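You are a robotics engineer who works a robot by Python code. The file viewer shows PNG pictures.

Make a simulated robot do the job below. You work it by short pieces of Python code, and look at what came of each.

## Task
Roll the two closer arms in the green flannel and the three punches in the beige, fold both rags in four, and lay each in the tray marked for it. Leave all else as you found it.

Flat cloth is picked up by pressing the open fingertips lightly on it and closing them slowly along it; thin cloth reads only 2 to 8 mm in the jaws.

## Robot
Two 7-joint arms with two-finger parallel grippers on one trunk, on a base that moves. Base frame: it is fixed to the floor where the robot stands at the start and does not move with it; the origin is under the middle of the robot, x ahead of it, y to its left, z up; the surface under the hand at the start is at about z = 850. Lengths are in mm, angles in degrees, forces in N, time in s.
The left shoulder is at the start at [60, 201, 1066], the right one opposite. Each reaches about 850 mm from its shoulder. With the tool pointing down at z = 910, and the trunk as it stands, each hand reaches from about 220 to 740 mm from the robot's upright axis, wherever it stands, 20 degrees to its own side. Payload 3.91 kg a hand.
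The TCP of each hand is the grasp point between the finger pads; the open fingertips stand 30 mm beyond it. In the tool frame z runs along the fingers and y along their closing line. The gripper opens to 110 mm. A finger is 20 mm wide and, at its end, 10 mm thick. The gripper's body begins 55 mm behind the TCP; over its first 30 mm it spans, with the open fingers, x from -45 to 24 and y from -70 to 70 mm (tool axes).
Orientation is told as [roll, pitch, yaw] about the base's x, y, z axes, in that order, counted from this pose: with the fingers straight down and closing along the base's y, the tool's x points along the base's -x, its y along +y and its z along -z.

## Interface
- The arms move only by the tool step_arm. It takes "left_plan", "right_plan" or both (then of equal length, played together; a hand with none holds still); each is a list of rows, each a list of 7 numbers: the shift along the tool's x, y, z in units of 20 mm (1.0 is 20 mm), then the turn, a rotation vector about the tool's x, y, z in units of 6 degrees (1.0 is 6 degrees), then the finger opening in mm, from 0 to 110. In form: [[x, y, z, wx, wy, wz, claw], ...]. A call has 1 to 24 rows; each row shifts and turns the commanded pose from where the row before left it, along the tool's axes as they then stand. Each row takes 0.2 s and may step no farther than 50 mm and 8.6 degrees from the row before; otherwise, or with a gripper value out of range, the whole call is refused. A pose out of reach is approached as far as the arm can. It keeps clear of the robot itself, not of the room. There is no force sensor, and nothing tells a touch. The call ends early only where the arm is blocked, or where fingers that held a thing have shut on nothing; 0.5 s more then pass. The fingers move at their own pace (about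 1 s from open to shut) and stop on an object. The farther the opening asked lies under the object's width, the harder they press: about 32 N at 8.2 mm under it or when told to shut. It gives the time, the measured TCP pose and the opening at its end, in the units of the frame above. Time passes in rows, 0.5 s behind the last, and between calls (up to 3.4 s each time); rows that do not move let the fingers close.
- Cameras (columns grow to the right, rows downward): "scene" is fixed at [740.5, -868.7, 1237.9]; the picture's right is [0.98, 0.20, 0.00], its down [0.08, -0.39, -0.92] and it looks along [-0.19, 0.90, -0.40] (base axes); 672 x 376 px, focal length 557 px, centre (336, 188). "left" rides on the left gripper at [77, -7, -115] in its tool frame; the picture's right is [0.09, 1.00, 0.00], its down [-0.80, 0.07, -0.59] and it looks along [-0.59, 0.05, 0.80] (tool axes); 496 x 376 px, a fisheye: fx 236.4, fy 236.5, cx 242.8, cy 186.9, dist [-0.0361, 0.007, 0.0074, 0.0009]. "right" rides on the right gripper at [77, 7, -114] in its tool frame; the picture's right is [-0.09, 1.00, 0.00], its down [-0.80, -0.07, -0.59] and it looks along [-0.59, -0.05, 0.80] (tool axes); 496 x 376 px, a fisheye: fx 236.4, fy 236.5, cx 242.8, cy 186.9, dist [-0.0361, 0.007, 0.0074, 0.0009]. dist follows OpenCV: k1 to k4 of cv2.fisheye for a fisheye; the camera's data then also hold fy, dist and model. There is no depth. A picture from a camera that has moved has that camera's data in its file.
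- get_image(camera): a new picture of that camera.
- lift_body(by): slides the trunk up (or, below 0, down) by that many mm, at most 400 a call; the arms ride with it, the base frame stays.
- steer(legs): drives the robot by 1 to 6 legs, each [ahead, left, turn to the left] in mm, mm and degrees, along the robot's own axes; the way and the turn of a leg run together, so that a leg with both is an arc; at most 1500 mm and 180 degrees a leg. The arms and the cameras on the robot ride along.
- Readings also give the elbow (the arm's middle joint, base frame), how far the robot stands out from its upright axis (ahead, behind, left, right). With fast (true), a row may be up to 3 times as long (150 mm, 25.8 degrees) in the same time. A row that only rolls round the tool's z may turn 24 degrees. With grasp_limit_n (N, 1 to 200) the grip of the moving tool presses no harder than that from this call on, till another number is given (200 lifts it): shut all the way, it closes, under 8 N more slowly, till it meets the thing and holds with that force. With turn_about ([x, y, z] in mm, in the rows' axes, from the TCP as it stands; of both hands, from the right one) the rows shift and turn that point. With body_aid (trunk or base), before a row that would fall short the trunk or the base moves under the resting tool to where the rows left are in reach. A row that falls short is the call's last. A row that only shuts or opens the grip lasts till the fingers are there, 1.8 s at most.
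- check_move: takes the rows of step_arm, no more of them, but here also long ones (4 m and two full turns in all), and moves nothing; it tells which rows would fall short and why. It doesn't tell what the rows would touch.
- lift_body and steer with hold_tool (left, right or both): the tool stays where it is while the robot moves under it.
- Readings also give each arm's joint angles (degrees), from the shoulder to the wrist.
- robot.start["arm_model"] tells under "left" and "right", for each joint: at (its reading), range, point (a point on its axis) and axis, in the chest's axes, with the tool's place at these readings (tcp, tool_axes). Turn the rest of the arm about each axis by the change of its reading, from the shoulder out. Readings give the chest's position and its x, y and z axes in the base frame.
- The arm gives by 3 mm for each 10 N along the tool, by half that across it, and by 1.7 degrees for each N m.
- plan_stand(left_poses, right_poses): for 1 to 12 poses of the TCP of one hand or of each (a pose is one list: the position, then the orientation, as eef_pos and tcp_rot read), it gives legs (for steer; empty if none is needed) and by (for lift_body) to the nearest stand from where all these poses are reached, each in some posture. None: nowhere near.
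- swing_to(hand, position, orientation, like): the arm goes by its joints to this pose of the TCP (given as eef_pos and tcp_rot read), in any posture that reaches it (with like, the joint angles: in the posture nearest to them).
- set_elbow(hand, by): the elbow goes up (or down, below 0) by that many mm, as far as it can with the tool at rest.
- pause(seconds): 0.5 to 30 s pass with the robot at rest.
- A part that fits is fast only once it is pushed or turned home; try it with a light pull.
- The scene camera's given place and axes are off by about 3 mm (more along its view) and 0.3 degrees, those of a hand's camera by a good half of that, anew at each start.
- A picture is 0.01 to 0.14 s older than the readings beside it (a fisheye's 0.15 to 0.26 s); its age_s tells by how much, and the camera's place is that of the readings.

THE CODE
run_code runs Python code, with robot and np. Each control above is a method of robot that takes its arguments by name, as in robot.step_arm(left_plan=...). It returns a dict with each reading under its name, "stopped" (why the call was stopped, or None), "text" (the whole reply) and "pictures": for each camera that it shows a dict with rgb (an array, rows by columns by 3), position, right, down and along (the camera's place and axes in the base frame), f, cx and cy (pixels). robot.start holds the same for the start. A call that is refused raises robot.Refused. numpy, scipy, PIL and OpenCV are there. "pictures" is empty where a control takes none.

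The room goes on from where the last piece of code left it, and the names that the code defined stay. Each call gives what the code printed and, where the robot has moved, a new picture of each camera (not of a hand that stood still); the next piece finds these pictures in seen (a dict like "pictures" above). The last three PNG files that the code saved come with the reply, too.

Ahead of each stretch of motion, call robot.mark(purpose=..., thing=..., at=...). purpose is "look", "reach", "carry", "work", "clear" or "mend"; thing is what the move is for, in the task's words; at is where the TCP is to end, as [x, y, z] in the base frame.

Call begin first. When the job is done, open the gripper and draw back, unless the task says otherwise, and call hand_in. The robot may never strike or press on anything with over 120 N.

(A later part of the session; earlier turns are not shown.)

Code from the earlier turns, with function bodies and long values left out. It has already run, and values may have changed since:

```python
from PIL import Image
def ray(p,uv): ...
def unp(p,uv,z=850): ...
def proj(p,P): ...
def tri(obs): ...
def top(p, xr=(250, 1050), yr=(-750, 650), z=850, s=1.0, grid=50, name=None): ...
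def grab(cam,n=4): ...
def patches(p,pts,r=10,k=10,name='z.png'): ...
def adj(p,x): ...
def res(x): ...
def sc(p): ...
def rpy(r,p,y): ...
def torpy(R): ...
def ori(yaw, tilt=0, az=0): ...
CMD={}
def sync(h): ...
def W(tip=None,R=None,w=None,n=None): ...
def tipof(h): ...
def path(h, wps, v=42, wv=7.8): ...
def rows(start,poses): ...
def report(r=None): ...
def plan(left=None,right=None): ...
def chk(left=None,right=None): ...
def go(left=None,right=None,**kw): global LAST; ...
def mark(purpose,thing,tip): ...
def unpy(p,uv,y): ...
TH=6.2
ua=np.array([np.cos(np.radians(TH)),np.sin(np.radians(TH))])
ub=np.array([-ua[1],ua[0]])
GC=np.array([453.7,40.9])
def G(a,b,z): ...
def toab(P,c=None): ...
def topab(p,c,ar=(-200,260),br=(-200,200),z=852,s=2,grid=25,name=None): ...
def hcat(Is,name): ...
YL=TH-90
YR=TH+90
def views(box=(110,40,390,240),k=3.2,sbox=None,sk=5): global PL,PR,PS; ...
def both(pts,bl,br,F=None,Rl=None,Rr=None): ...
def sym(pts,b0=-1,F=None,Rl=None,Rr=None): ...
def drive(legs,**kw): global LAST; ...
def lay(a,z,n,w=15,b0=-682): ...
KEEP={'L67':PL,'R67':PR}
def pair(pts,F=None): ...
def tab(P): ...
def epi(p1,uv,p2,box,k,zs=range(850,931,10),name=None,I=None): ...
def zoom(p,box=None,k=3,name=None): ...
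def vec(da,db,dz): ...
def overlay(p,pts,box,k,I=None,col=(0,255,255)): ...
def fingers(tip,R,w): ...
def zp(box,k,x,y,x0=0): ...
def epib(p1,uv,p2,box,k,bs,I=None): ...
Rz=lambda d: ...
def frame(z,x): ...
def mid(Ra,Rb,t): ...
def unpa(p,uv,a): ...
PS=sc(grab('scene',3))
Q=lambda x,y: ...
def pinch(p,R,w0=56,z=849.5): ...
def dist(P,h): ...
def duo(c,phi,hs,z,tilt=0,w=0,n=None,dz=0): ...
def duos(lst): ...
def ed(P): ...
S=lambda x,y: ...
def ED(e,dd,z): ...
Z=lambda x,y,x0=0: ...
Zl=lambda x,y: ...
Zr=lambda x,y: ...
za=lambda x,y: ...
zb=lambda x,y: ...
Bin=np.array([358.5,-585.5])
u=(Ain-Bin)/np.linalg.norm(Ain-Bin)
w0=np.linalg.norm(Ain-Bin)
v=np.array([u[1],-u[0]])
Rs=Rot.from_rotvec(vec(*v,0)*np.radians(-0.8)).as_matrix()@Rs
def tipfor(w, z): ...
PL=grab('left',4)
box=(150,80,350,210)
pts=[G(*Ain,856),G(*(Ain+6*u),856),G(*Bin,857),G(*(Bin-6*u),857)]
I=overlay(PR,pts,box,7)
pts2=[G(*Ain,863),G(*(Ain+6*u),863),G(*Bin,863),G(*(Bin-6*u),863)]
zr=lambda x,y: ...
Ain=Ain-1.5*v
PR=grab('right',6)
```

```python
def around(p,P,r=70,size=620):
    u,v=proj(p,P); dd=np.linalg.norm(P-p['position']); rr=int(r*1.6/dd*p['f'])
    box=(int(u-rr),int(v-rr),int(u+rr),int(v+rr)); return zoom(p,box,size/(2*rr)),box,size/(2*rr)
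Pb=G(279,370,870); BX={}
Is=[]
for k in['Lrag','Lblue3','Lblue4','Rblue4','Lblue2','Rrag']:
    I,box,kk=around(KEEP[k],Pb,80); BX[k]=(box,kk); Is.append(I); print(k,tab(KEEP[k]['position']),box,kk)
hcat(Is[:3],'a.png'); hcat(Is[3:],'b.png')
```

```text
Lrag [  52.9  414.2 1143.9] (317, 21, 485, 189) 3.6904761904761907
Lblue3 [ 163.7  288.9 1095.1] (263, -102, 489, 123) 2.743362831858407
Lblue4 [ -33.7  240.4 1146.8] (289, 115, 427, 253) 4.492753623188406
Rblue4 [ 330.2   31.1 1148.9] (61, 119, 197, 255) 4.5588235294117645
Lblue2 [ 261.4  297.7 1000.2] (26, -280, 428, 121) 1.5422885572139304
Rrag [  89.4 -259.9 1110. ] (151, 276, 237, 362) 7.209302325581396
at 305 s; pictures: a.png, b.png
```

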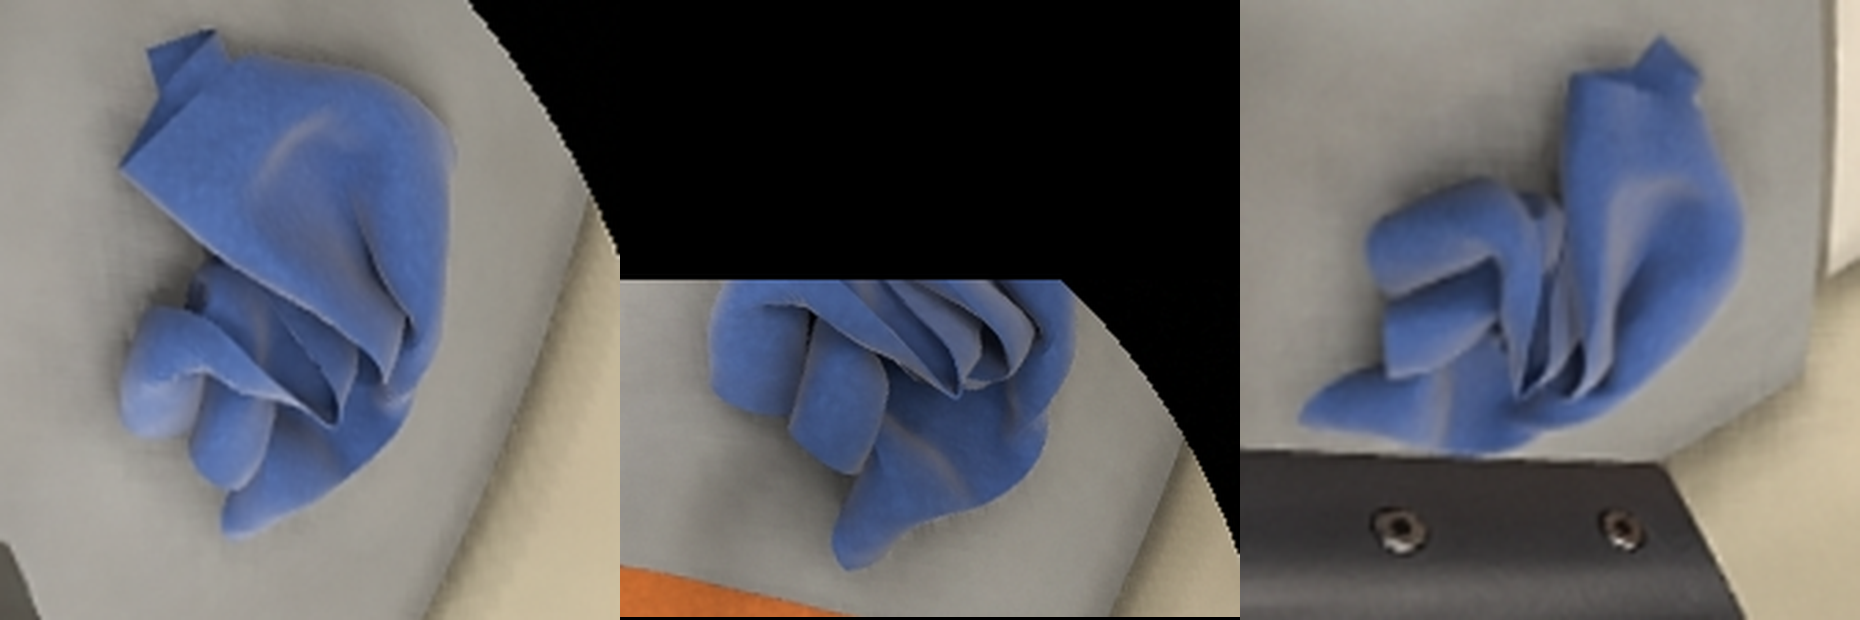

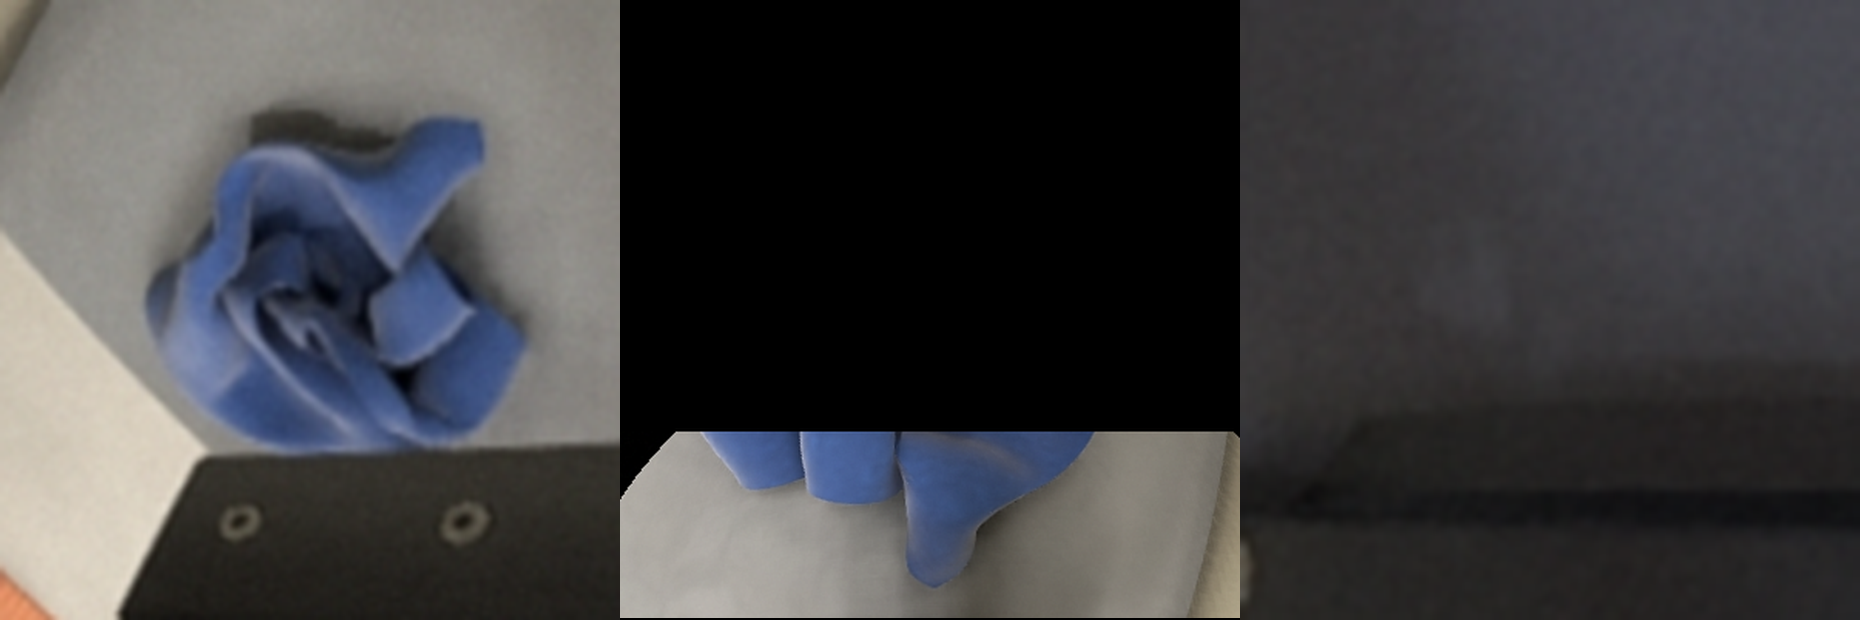

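```python
print('neighbour table corner',tab(unp(PS,(210.5,113),850)))
mark('reach','blue rag',G(250,320,1000))
drive([[0,700,0]])
views(box=(0,0,496,376),k=2,sbox=(370,85,470,150),sk=12)
for h in('left','right'): print(tab(tipof(h)))
```

```text
neighbour table corner [-258.1  410.7  850. ]
t 308.7 stopped None base [42.2, 172.1, 7.4] chest [44.5, 171.5, 1065.2]
left tip [ 657.4  384.3 1000.2] err [0. 0. 0.] rot [4.9, -0.2, -82.8] w 25.1 q [-20.4, 52.6, -18.7, 52.0, -5.8, 75.0, -80.5]
right tip [734.1 181.2 975.4] err [0. 0. 0.] rot [-6.8, -6.9, 72.6] w 39.5 q [-17.4, 62.8, -9.4, 38.0, -10.3, 74.3, -50.6]
base ab [-392.7018586   174.02945225]
[ 239.6  319.4 1000.2]
[293.9 109.2 975.4]
at 309 s; pictures: scene, right, left, a.png, b.png
```

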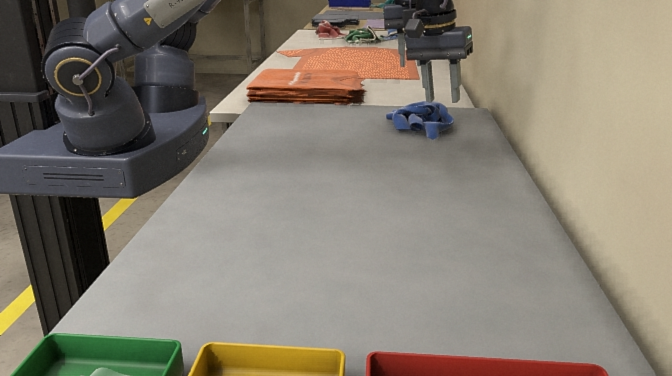

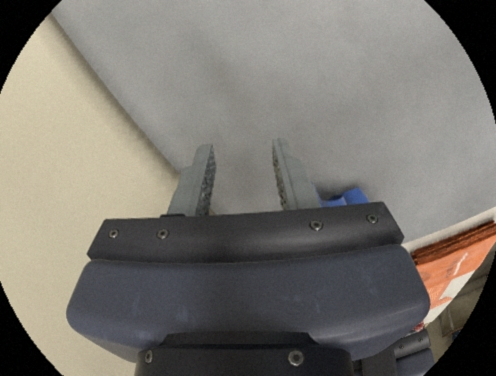

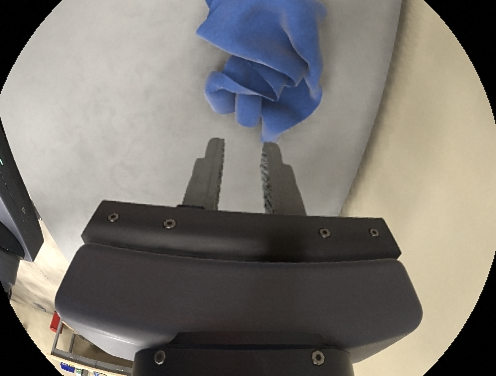

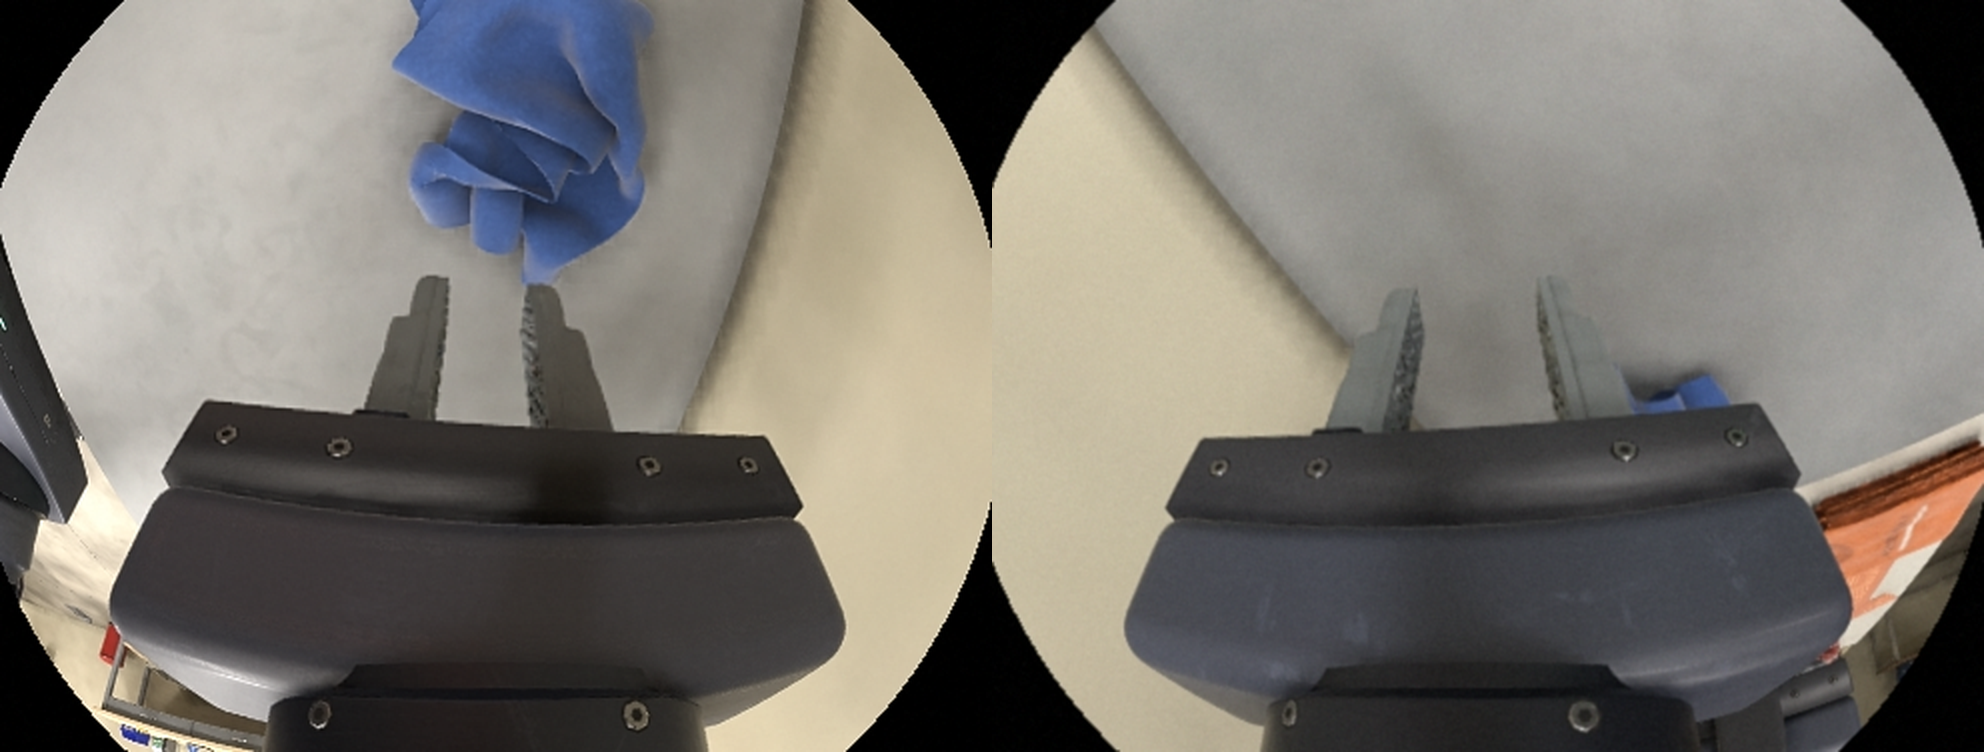

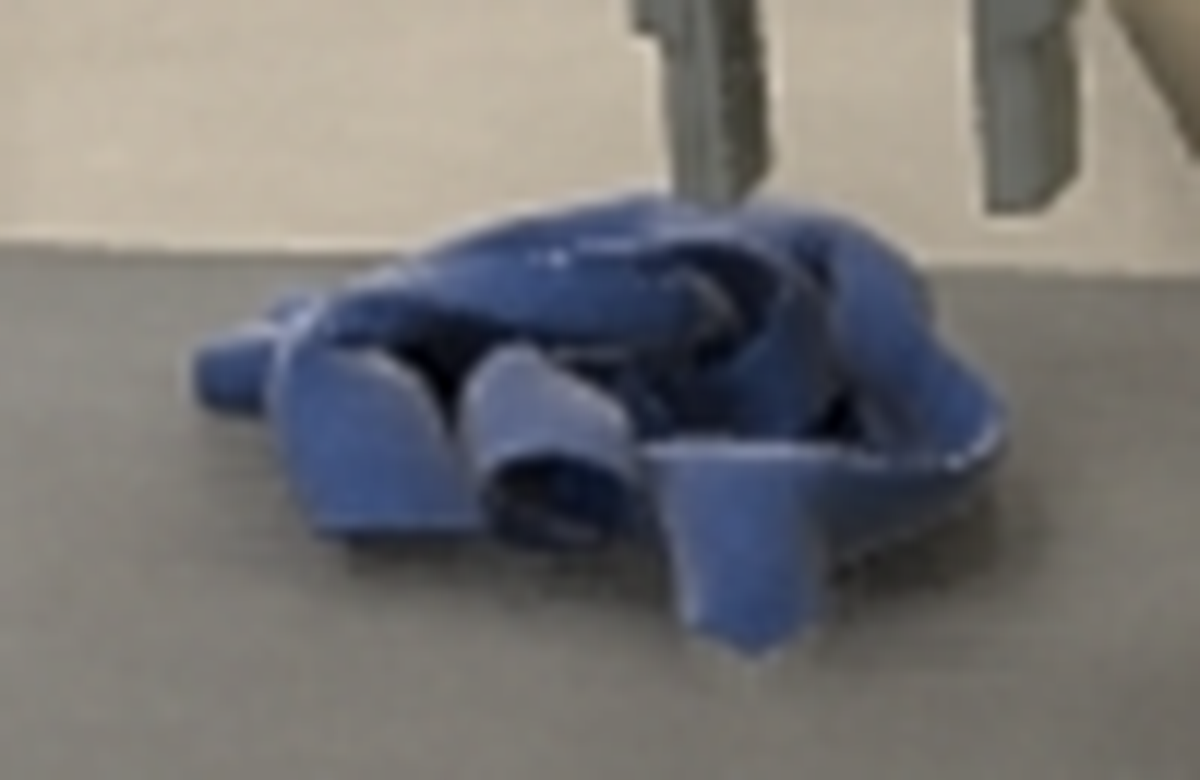

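```python
KEEP['Lblue5']=PL
def kp(k,x,y,x0=0): box,kk=BX[k]; return (KEEP[k],zp(box,kk,x,y,x0))
for nm,o in[('C1',[kp('Lrag',148,48),kp('Lblue4',1660,37,1240)]),('bend near',[kp('Lrag',122,168),kp('Lblue4',1572,75,1240)]),('bend left',[kp('Lrag',215,30),kp('Lblue4',1700,75,1240)]),
            ('C2',[kp('Lblue3',848,570,620),kp('Lblue2',935,587,620),(PS,zp((370,85),12,755,657))]),('C2b',[kp('Lblue4',1298,415,1240),kp('Rblue4',482,122)])]:
    X,e=tri(o); print(nm,tab(X),e)
X,e=tri([(PL,zp((0,0),2,392,67)),kp('Lblue4',1572,75,1240)]); print(tab(X),e)
```

```text
C1 [193.4 447.8 849. ] [array([-1.1, -0.8]), array([-0.,  1.])]
bend near [189.1 401.3 854. ] [array([-1.3, -0.9]), array([0. , 1.2])]
bend left [214.6 462.3 855.2] [array([-1.5, -1.1]), array([0. , 1.3])]
C2 [294.1 255.5 851.2] [array([-0.9, -0.3]), array([-0.7, -0.2]), array([ 0.6, -0.3])]
C2b [292.7 259.4 847.4] [array([0.2, 0.1]), array([ 0.3, -0.1])]
[187.3 400.1 854.2] [array([-0.6, -1. ]), array([-0.6,  0.7])]
at 309 s; pictures: none, as the robot has not moved
```

```python
RC2=frame((.15,.55,-.82),(0,-1,0))
print(RC2[:2,0]@ua,RC2[:2,0]@ub,RC2[2,0])
L=[W(G(175,465,935),ori(YL,8,TH),30,6)]
Rr=[W(G(284,215,905),RC2,34,6)]
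r=chk(left=L,right=Rr)
if 'every row' in r['text']:
    mark('reach','blue rag corners',G(284,215,905))
    go(left=L,right=Rr)
    views(box=(140,30,400,230),k=3.6)
```

```text
0.09909645320219579 -0.8346924282449197 -0.541727277505337
6 rows: every row is in reach
t 310.8 stopped None base [42.2, 172.0, 7.4] chest [44.2, 172.3, 1065.2]
left tip [577.3 522.9 934.9] err [-0.2  0.8 -0.1] rot [7.9, -0.1, -83.7] w 31.1 q [-7.5, 38.7, -19.1, 79.9, -8.5, 52.6, -94.4]
right tip [712.7 285.5 905.1] err [-0.1  0.2  0.1] rot [-12.6, -33.0, 103.2] w 33.5 q [-5.0, 66.6, 12.9, 50.3, 0.3, 51.8, -85.0]
at 311 s; pictures: scene, right, left, a.png
```

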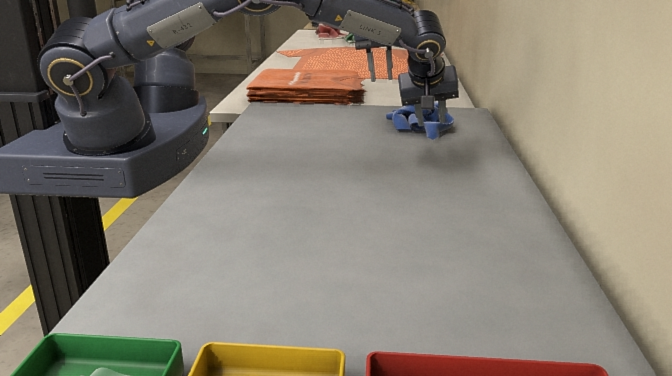

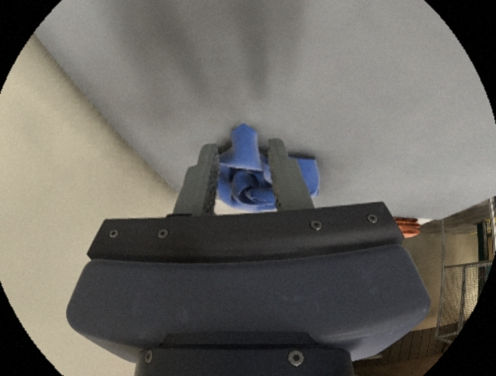

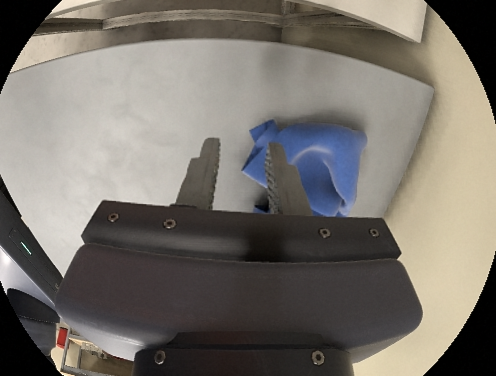

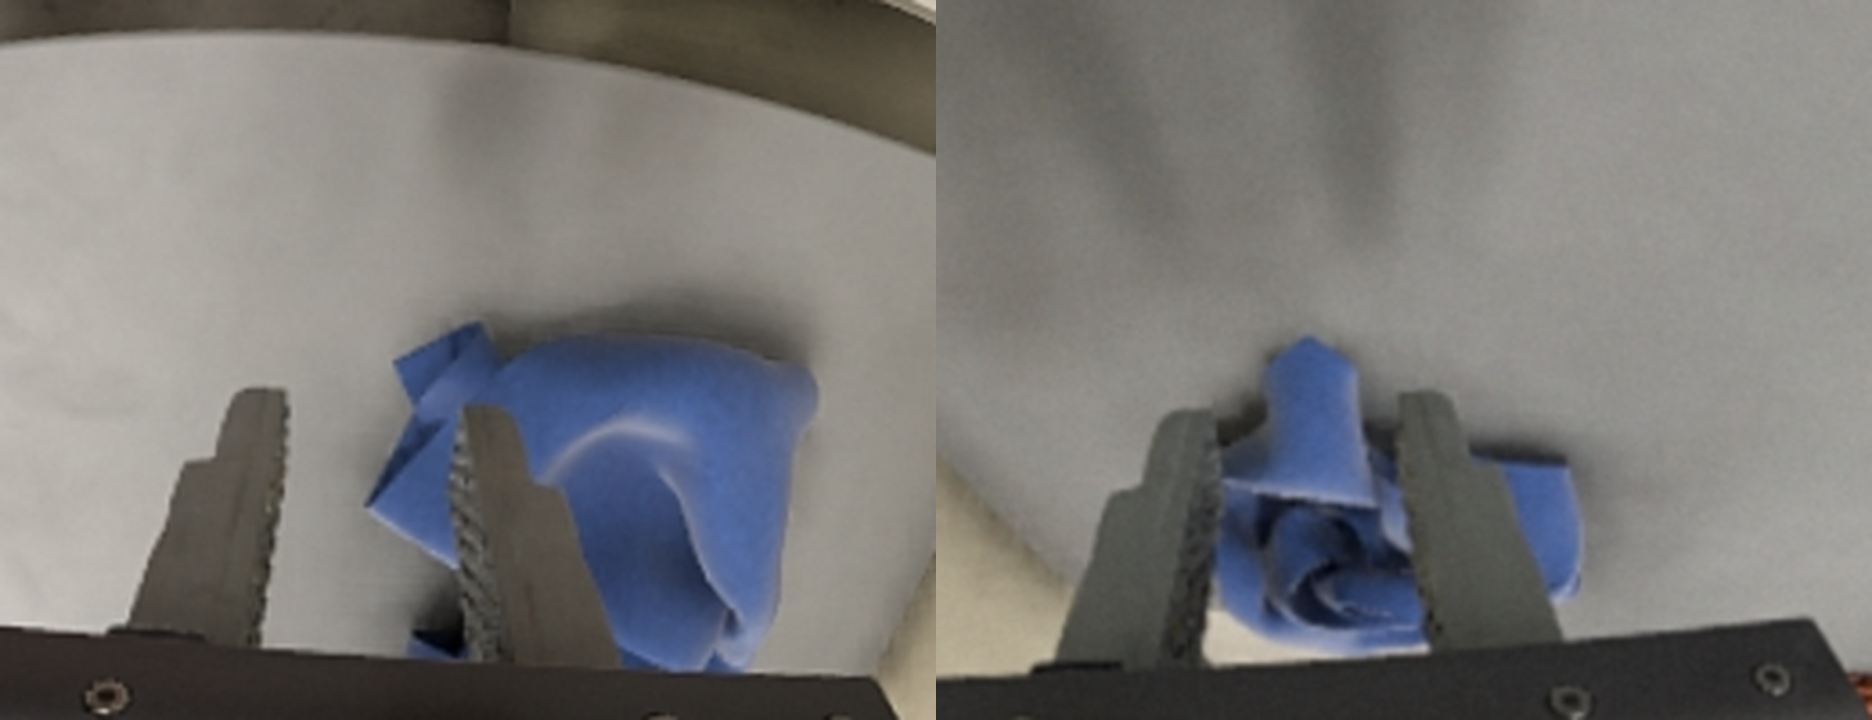

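```python
PL=grab('left',10);PR=grab('right',10);PS=sc(grab('scene',8))
KEEP['Lb6']=PL;KEEP['Rb6']=PR
def enh(I,g=1.6):
    a=np.asarray(I).astype(float); a=(a-a.mean())*g+140; return Image.fromarray(a.clip(0,255).astype(np.uint8))
enh(hcat([zoom(PL,(232,110,302,195),11),zoom(KEEP['Lrag'],(343,22,393,78),16),],None)).save('a.png')
enh(hcat([zoom(KEEP['Lblue4'],(352,118,402,168),16),zoom(PR,(210,115,280,185),11.4)],None)).save('b.png')
zoom(PS,(378,92,462,145),16,'c.png')
```

```text
at 311 s; pictures: a.png, b.png, c.png
```

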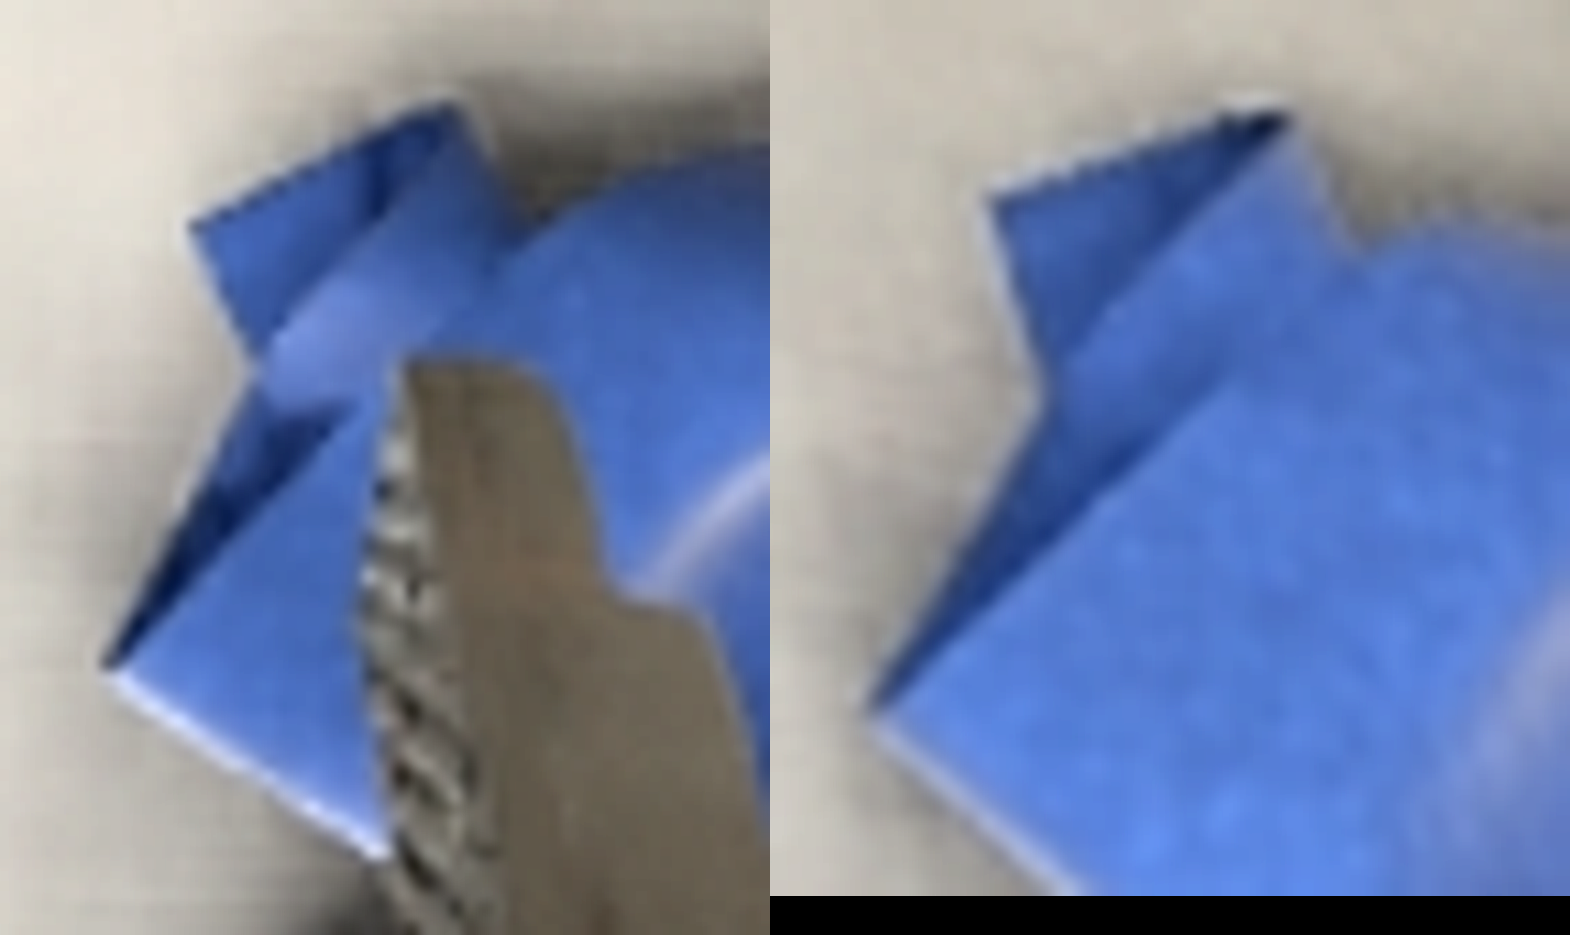

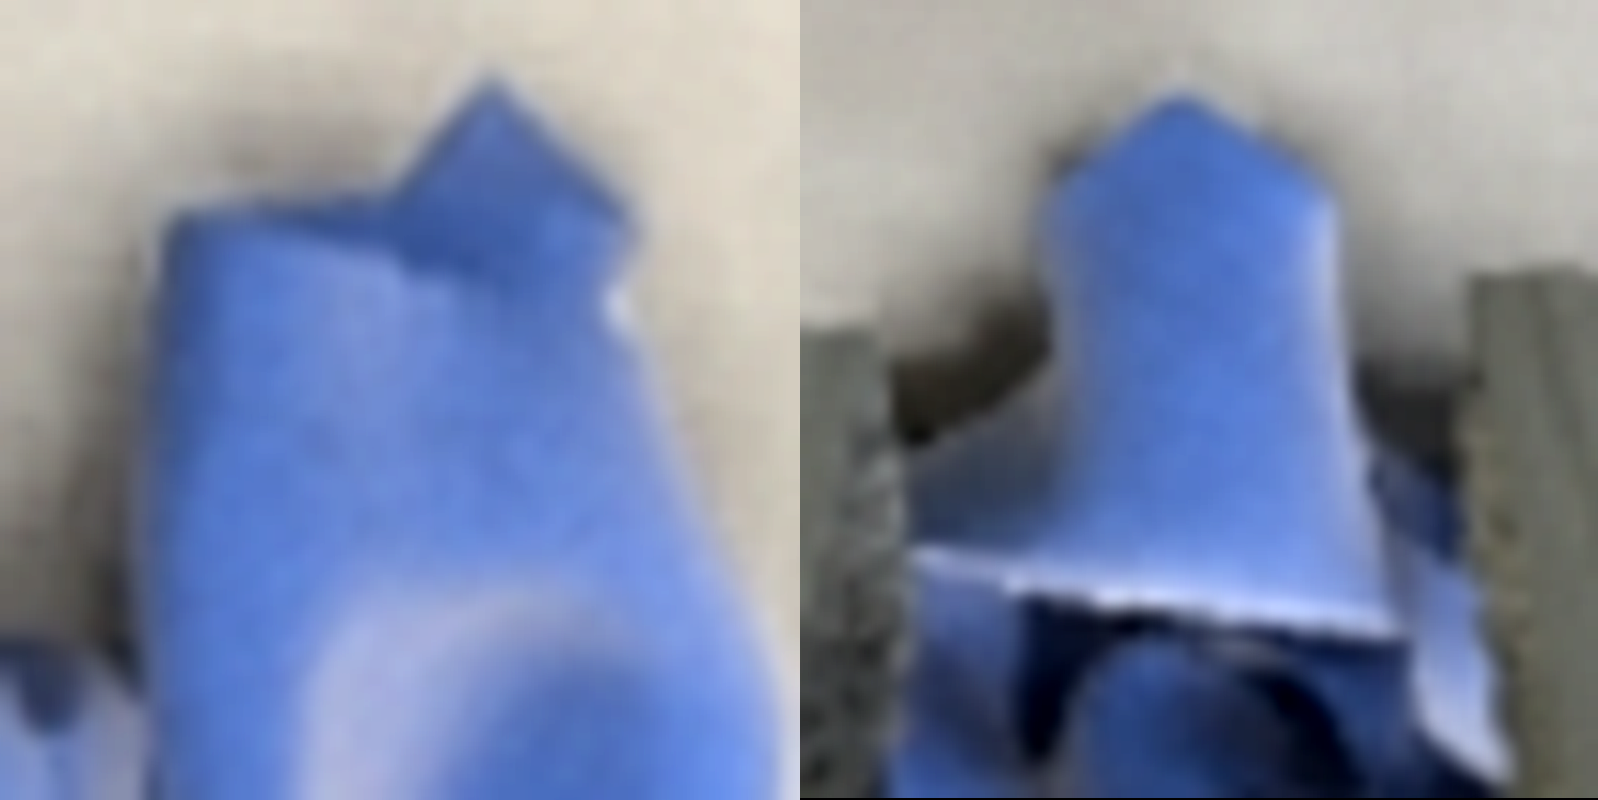

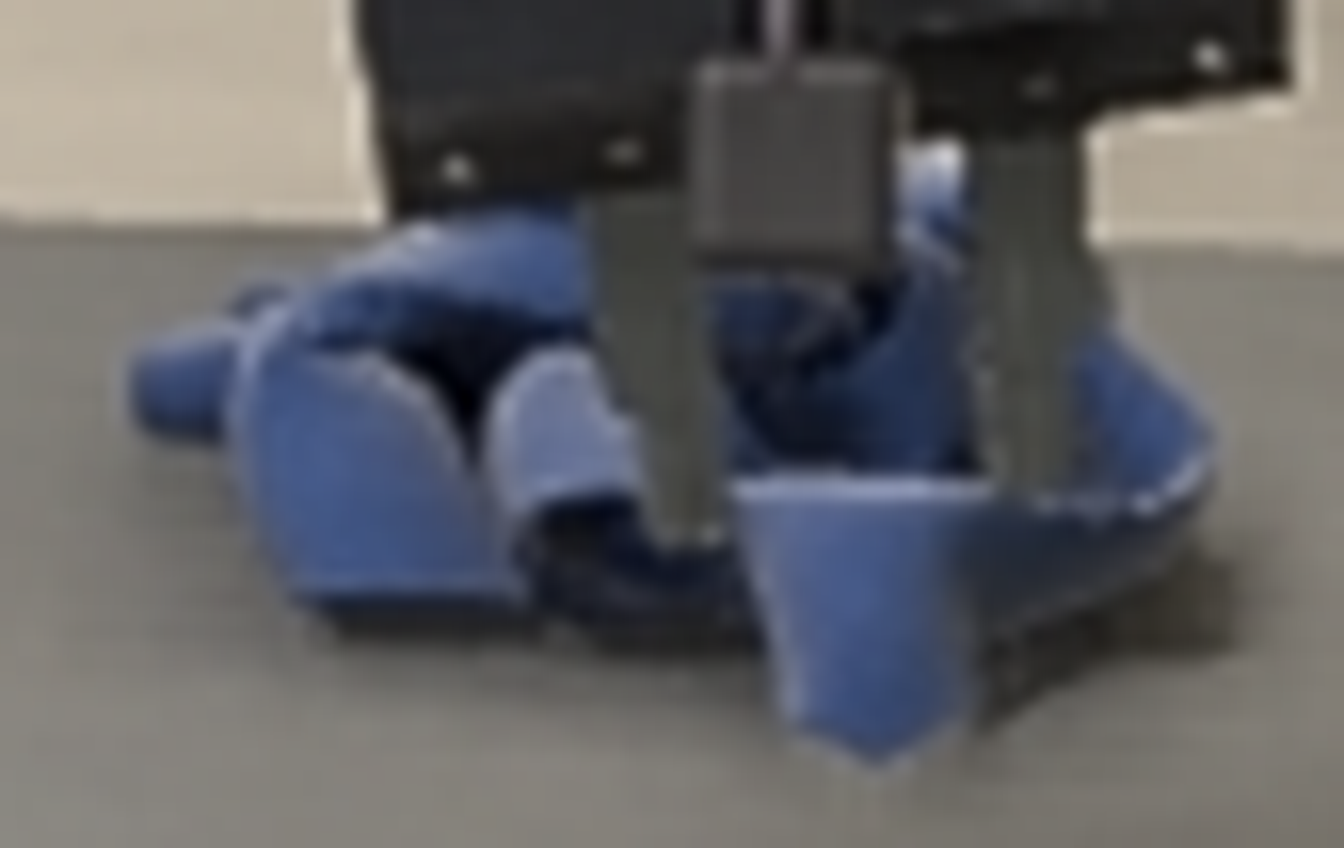

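```python
zr=lambda x,y:zp((210,115),11.4,x,y,800)
P5_=KEEP['Lblue5']
print(tab(unp(PR,zr(1180,88),852)))
for nm,q in[('side far',(1045,205)),('side near',(1338,200)),('ridge near',(1400,635)),('ridge mid',(1100,585))]:
    print(nm,[tuple(tab(unp(PR,zr(*q),z))) for z in((855,860) if 'side' in nm else(875,885))])
box=(235,85,315,155)
I=epi(PR,zr(1180,88),P5_,box,12,zs=range(850,861,5)); epi(PR,zr(1400,635),P5_,box,12,zs=range(865,896,5),I=I); epi(PR,zr(1338,200),P5_,box,12,zs=range(850,871,5),I=I);epi(PR,zr(1045,205),P5_,box,12,zs=range(850,871,5),I=I); I.save('a.png')
```

```text
[294.4 255.8 852. ]
side far [(np.float64(307.1), np.float64(271.1), np.float64(855.0)), (np.float64(305.4), np.float64(263.1), np.float64(860.0))]
side near [(np.float64(281.0), np.float64(266.7), np.float64(855.0)), (np.float64(280.3), np.float64(258.9), np.float64(860.0))]
ridge near [(np.float64(273.5), np.float64(312.9), np.float64(875.0)), (np.float64(272.6), np.float64(290.2), np.float64(885.0))]
ridge mid [(np.float64(302.8), np.float64(307.8), np.float64(875.0)), (np.float64(299.2), np.float64(285.5), np.float64(885.0))]
at 311 s; pictures: a.png
```

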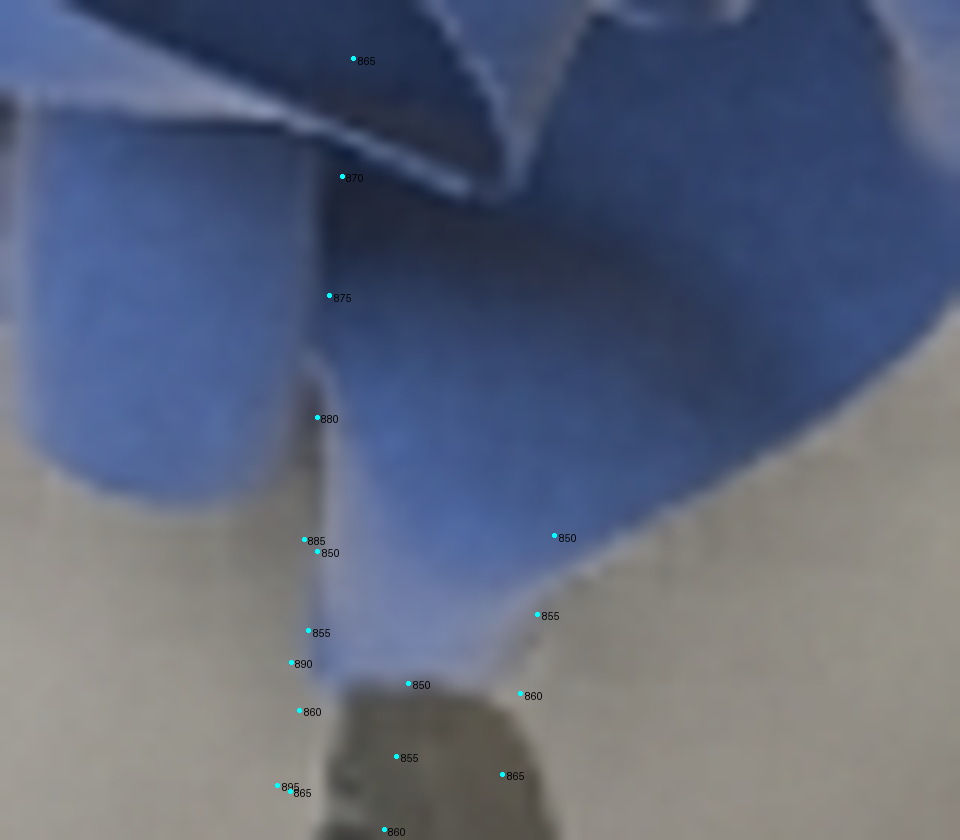

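```python
RG=ori(YR-12,42,TH+78)
def low(P,R): return P-10*R[:,0]
Rr=[W(low(G(290,246,862),RG),RG,38,4),W(low(G(294,266,852.8),RG),RG,38,3),W(None,None,0,5),W(None,None,0,1)]
RLh=frame((0,-1,-.25),(0,0,-1))
L=[W(G(165,420,1000),mid(CMD['left'][1],RLh,.5),36,6),W(G(150,360,1010),RLh,44,6)]
r=chk(left=L,right=Rr)
if 'every row' in r['text']:
    mark('reach','blue rag corner',G(294,270,860))
    go(left=L,right=Rr)
    views(box=(140,30,400,230),k=3.6)
```

```text
13 rows: every row is in reach
t 314.7 stopped None base [42.2, 172.0, 7.4] chest [44.1, 172.8, 1065.5]
left tip [ 563.9  415.2 1010. ] err [-0.1  0.2 -0. ] rot [0.6, -75.9, -84.4] w 44.1 q [26.5, 48.8, 10.1, 70.7, 43.7, 86.5, -122.7]
right tip [717.4 345.1 859. ] err [-0.6  0.6 -0.5] rot [0.0, -41.8, 84.3] w 2.8 q [-6.1, 78.1, 14.8, 40.5, 6.5, 49.9, -74.7]
at 315 s; pictures: scene, right, left, a.png
```

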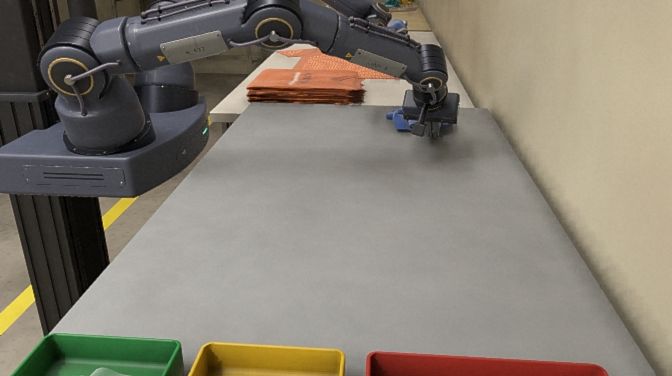

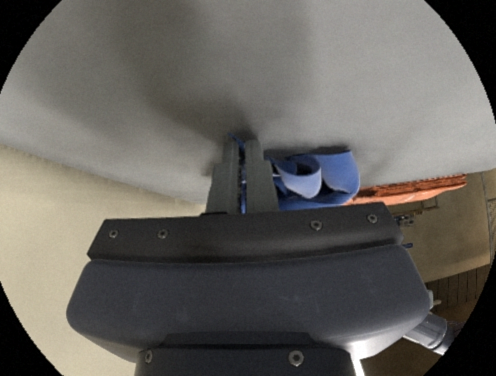

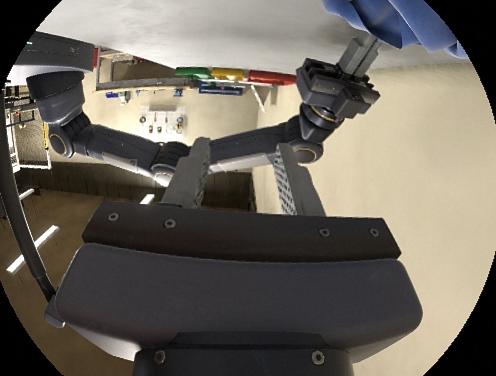

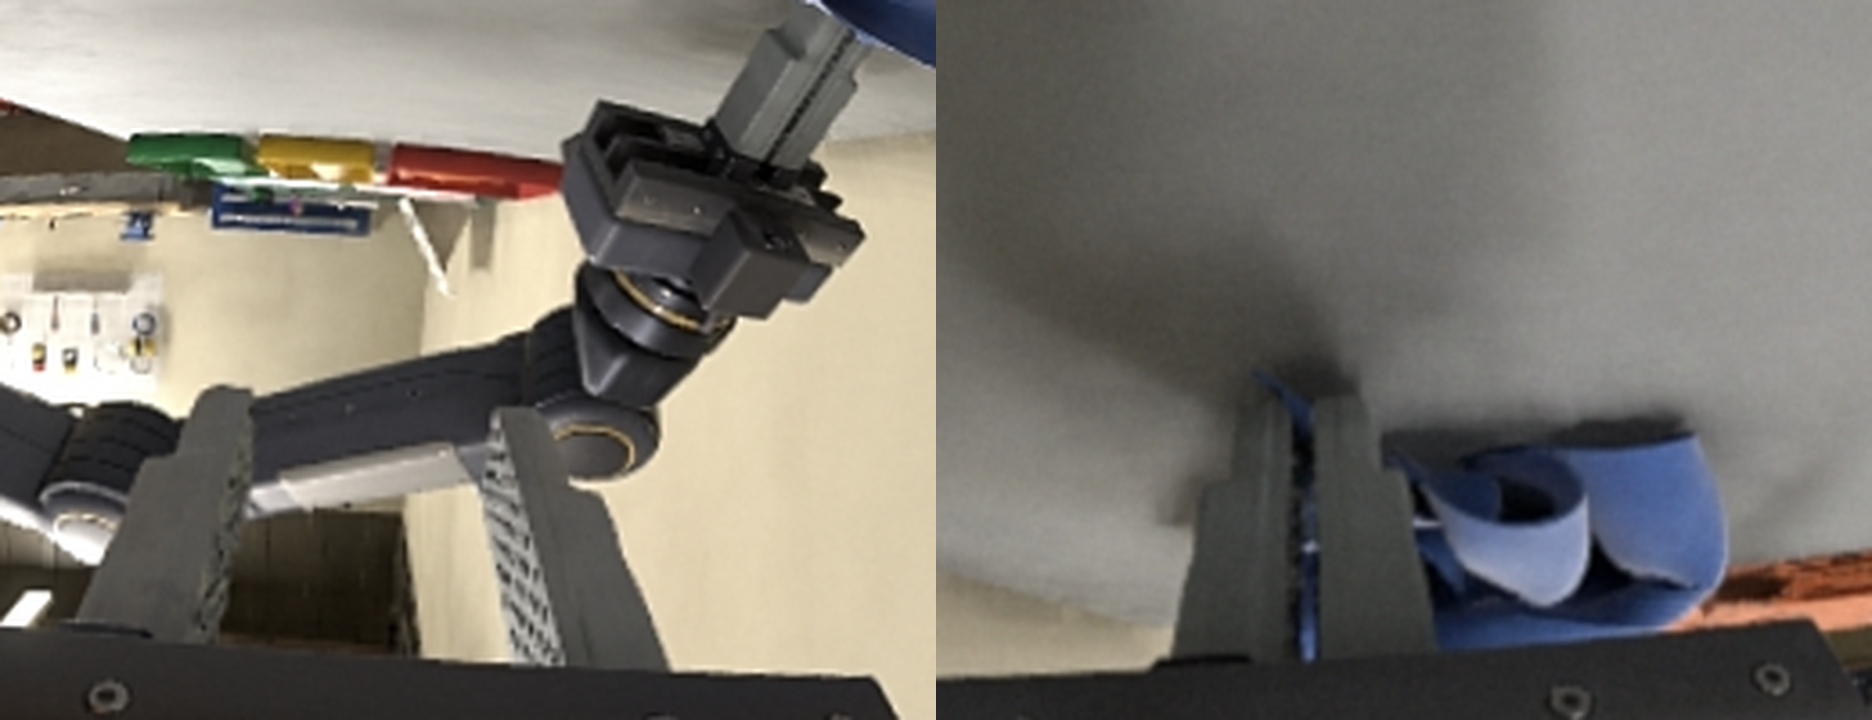

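```python
RH=ori(YR,40,TH)
Rr=[W(G(285,235,905),RG,0,3),W(G(240,140,1010),mid(RG,RH,.4),0,5),W(G(190,95,1160),mid(RG,RH,.8),0,5),W(G(175,110,1255),RH,0,5)]
r=chk(right=Rr)
if 'every row' in r['text']:
    mark('work','blue rag: shake out by a corner',G(175,110,1255))
    go(right=Rr)
    PL=grab('left',1);PR=grab('right',1);PS=sc(grab('scene',1))
    hcat([zoom(PS,(290,0,470,200),5),zoom(PL,(130,0,380,230),4.3).rotate(180)],'a.png')
```

```text
18 rows: every row is in reach
t 318.7 stopped None base [42.2, 172.0, 7.4] chest [43.4, 172.6, 1065.5]
left tip [ 563.9  415.  1010. ] err [-0.1 -0.  -0. ] rot [0.5, -75.9, -84.3] w 44.1 q [26.4, 49.0, 10.1, 70.5, 43.7, 86.6, -122.6]
right tip [ 614.5  169.6 1255. ] err [-1.3  0.4  0. ] rot [-40.0, 0.3, 96.2] w 2.6 q [-38.3, 21.0, -4.9, 71.3, -38.4, 65.8, -52.9]
at 319 s; pictures: scene, right, a.png
```

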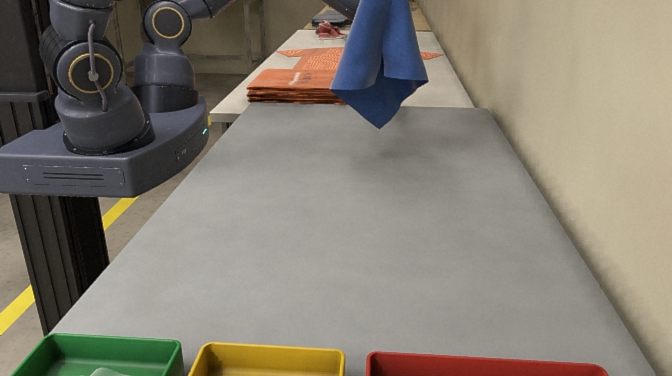

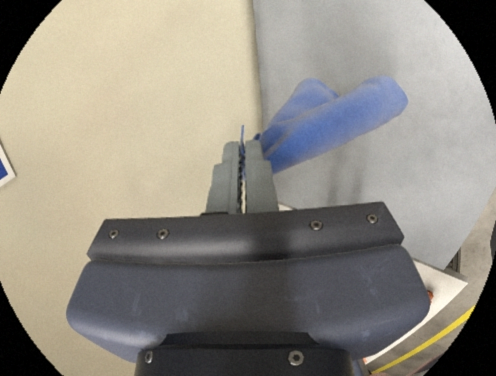

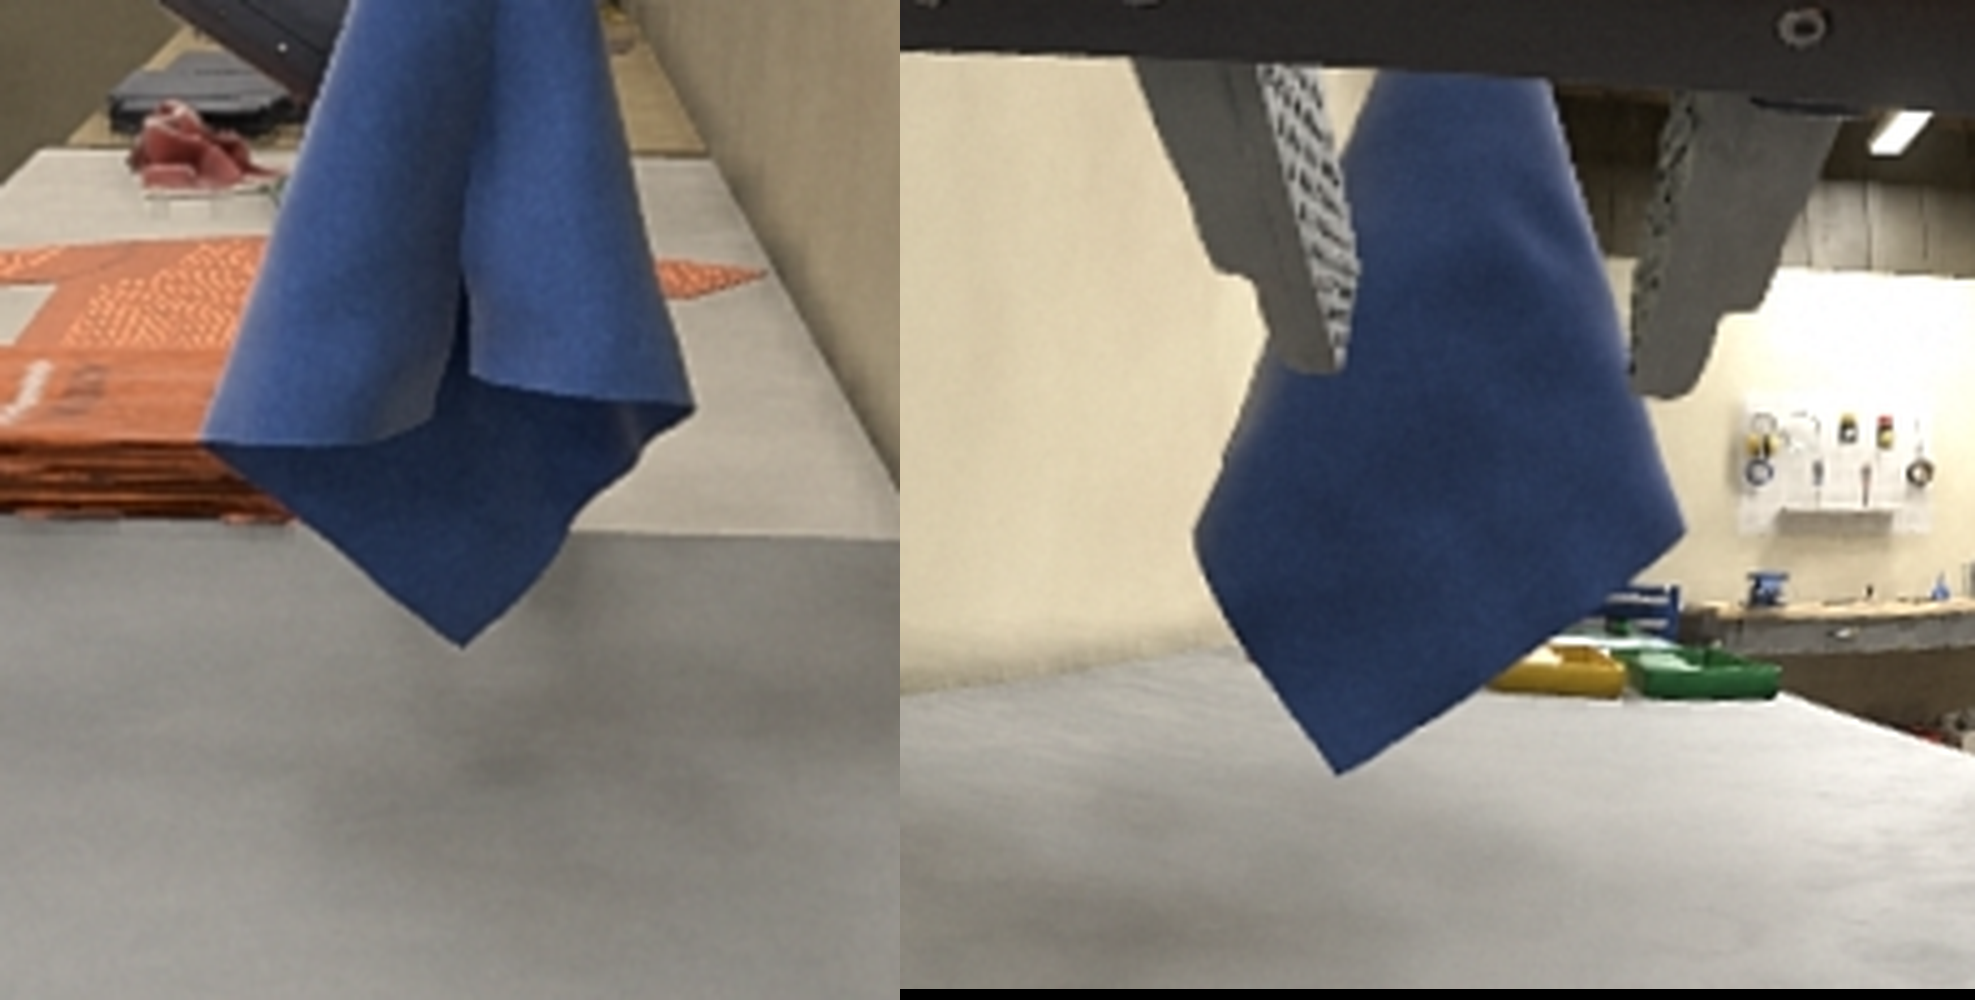

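```python
PL=grab('left',2);PR=grab('right',2);PS=sc(grab('scene',2))
hcat([zoom(PS,(320,0,440,140),7),zoom(PR,(225,60,415,190),6)],'a.png')
zoom(PL,(160,30,340,220),5,'b.png')
```

```text
at 322 s; pictures: a.png, b.png
```

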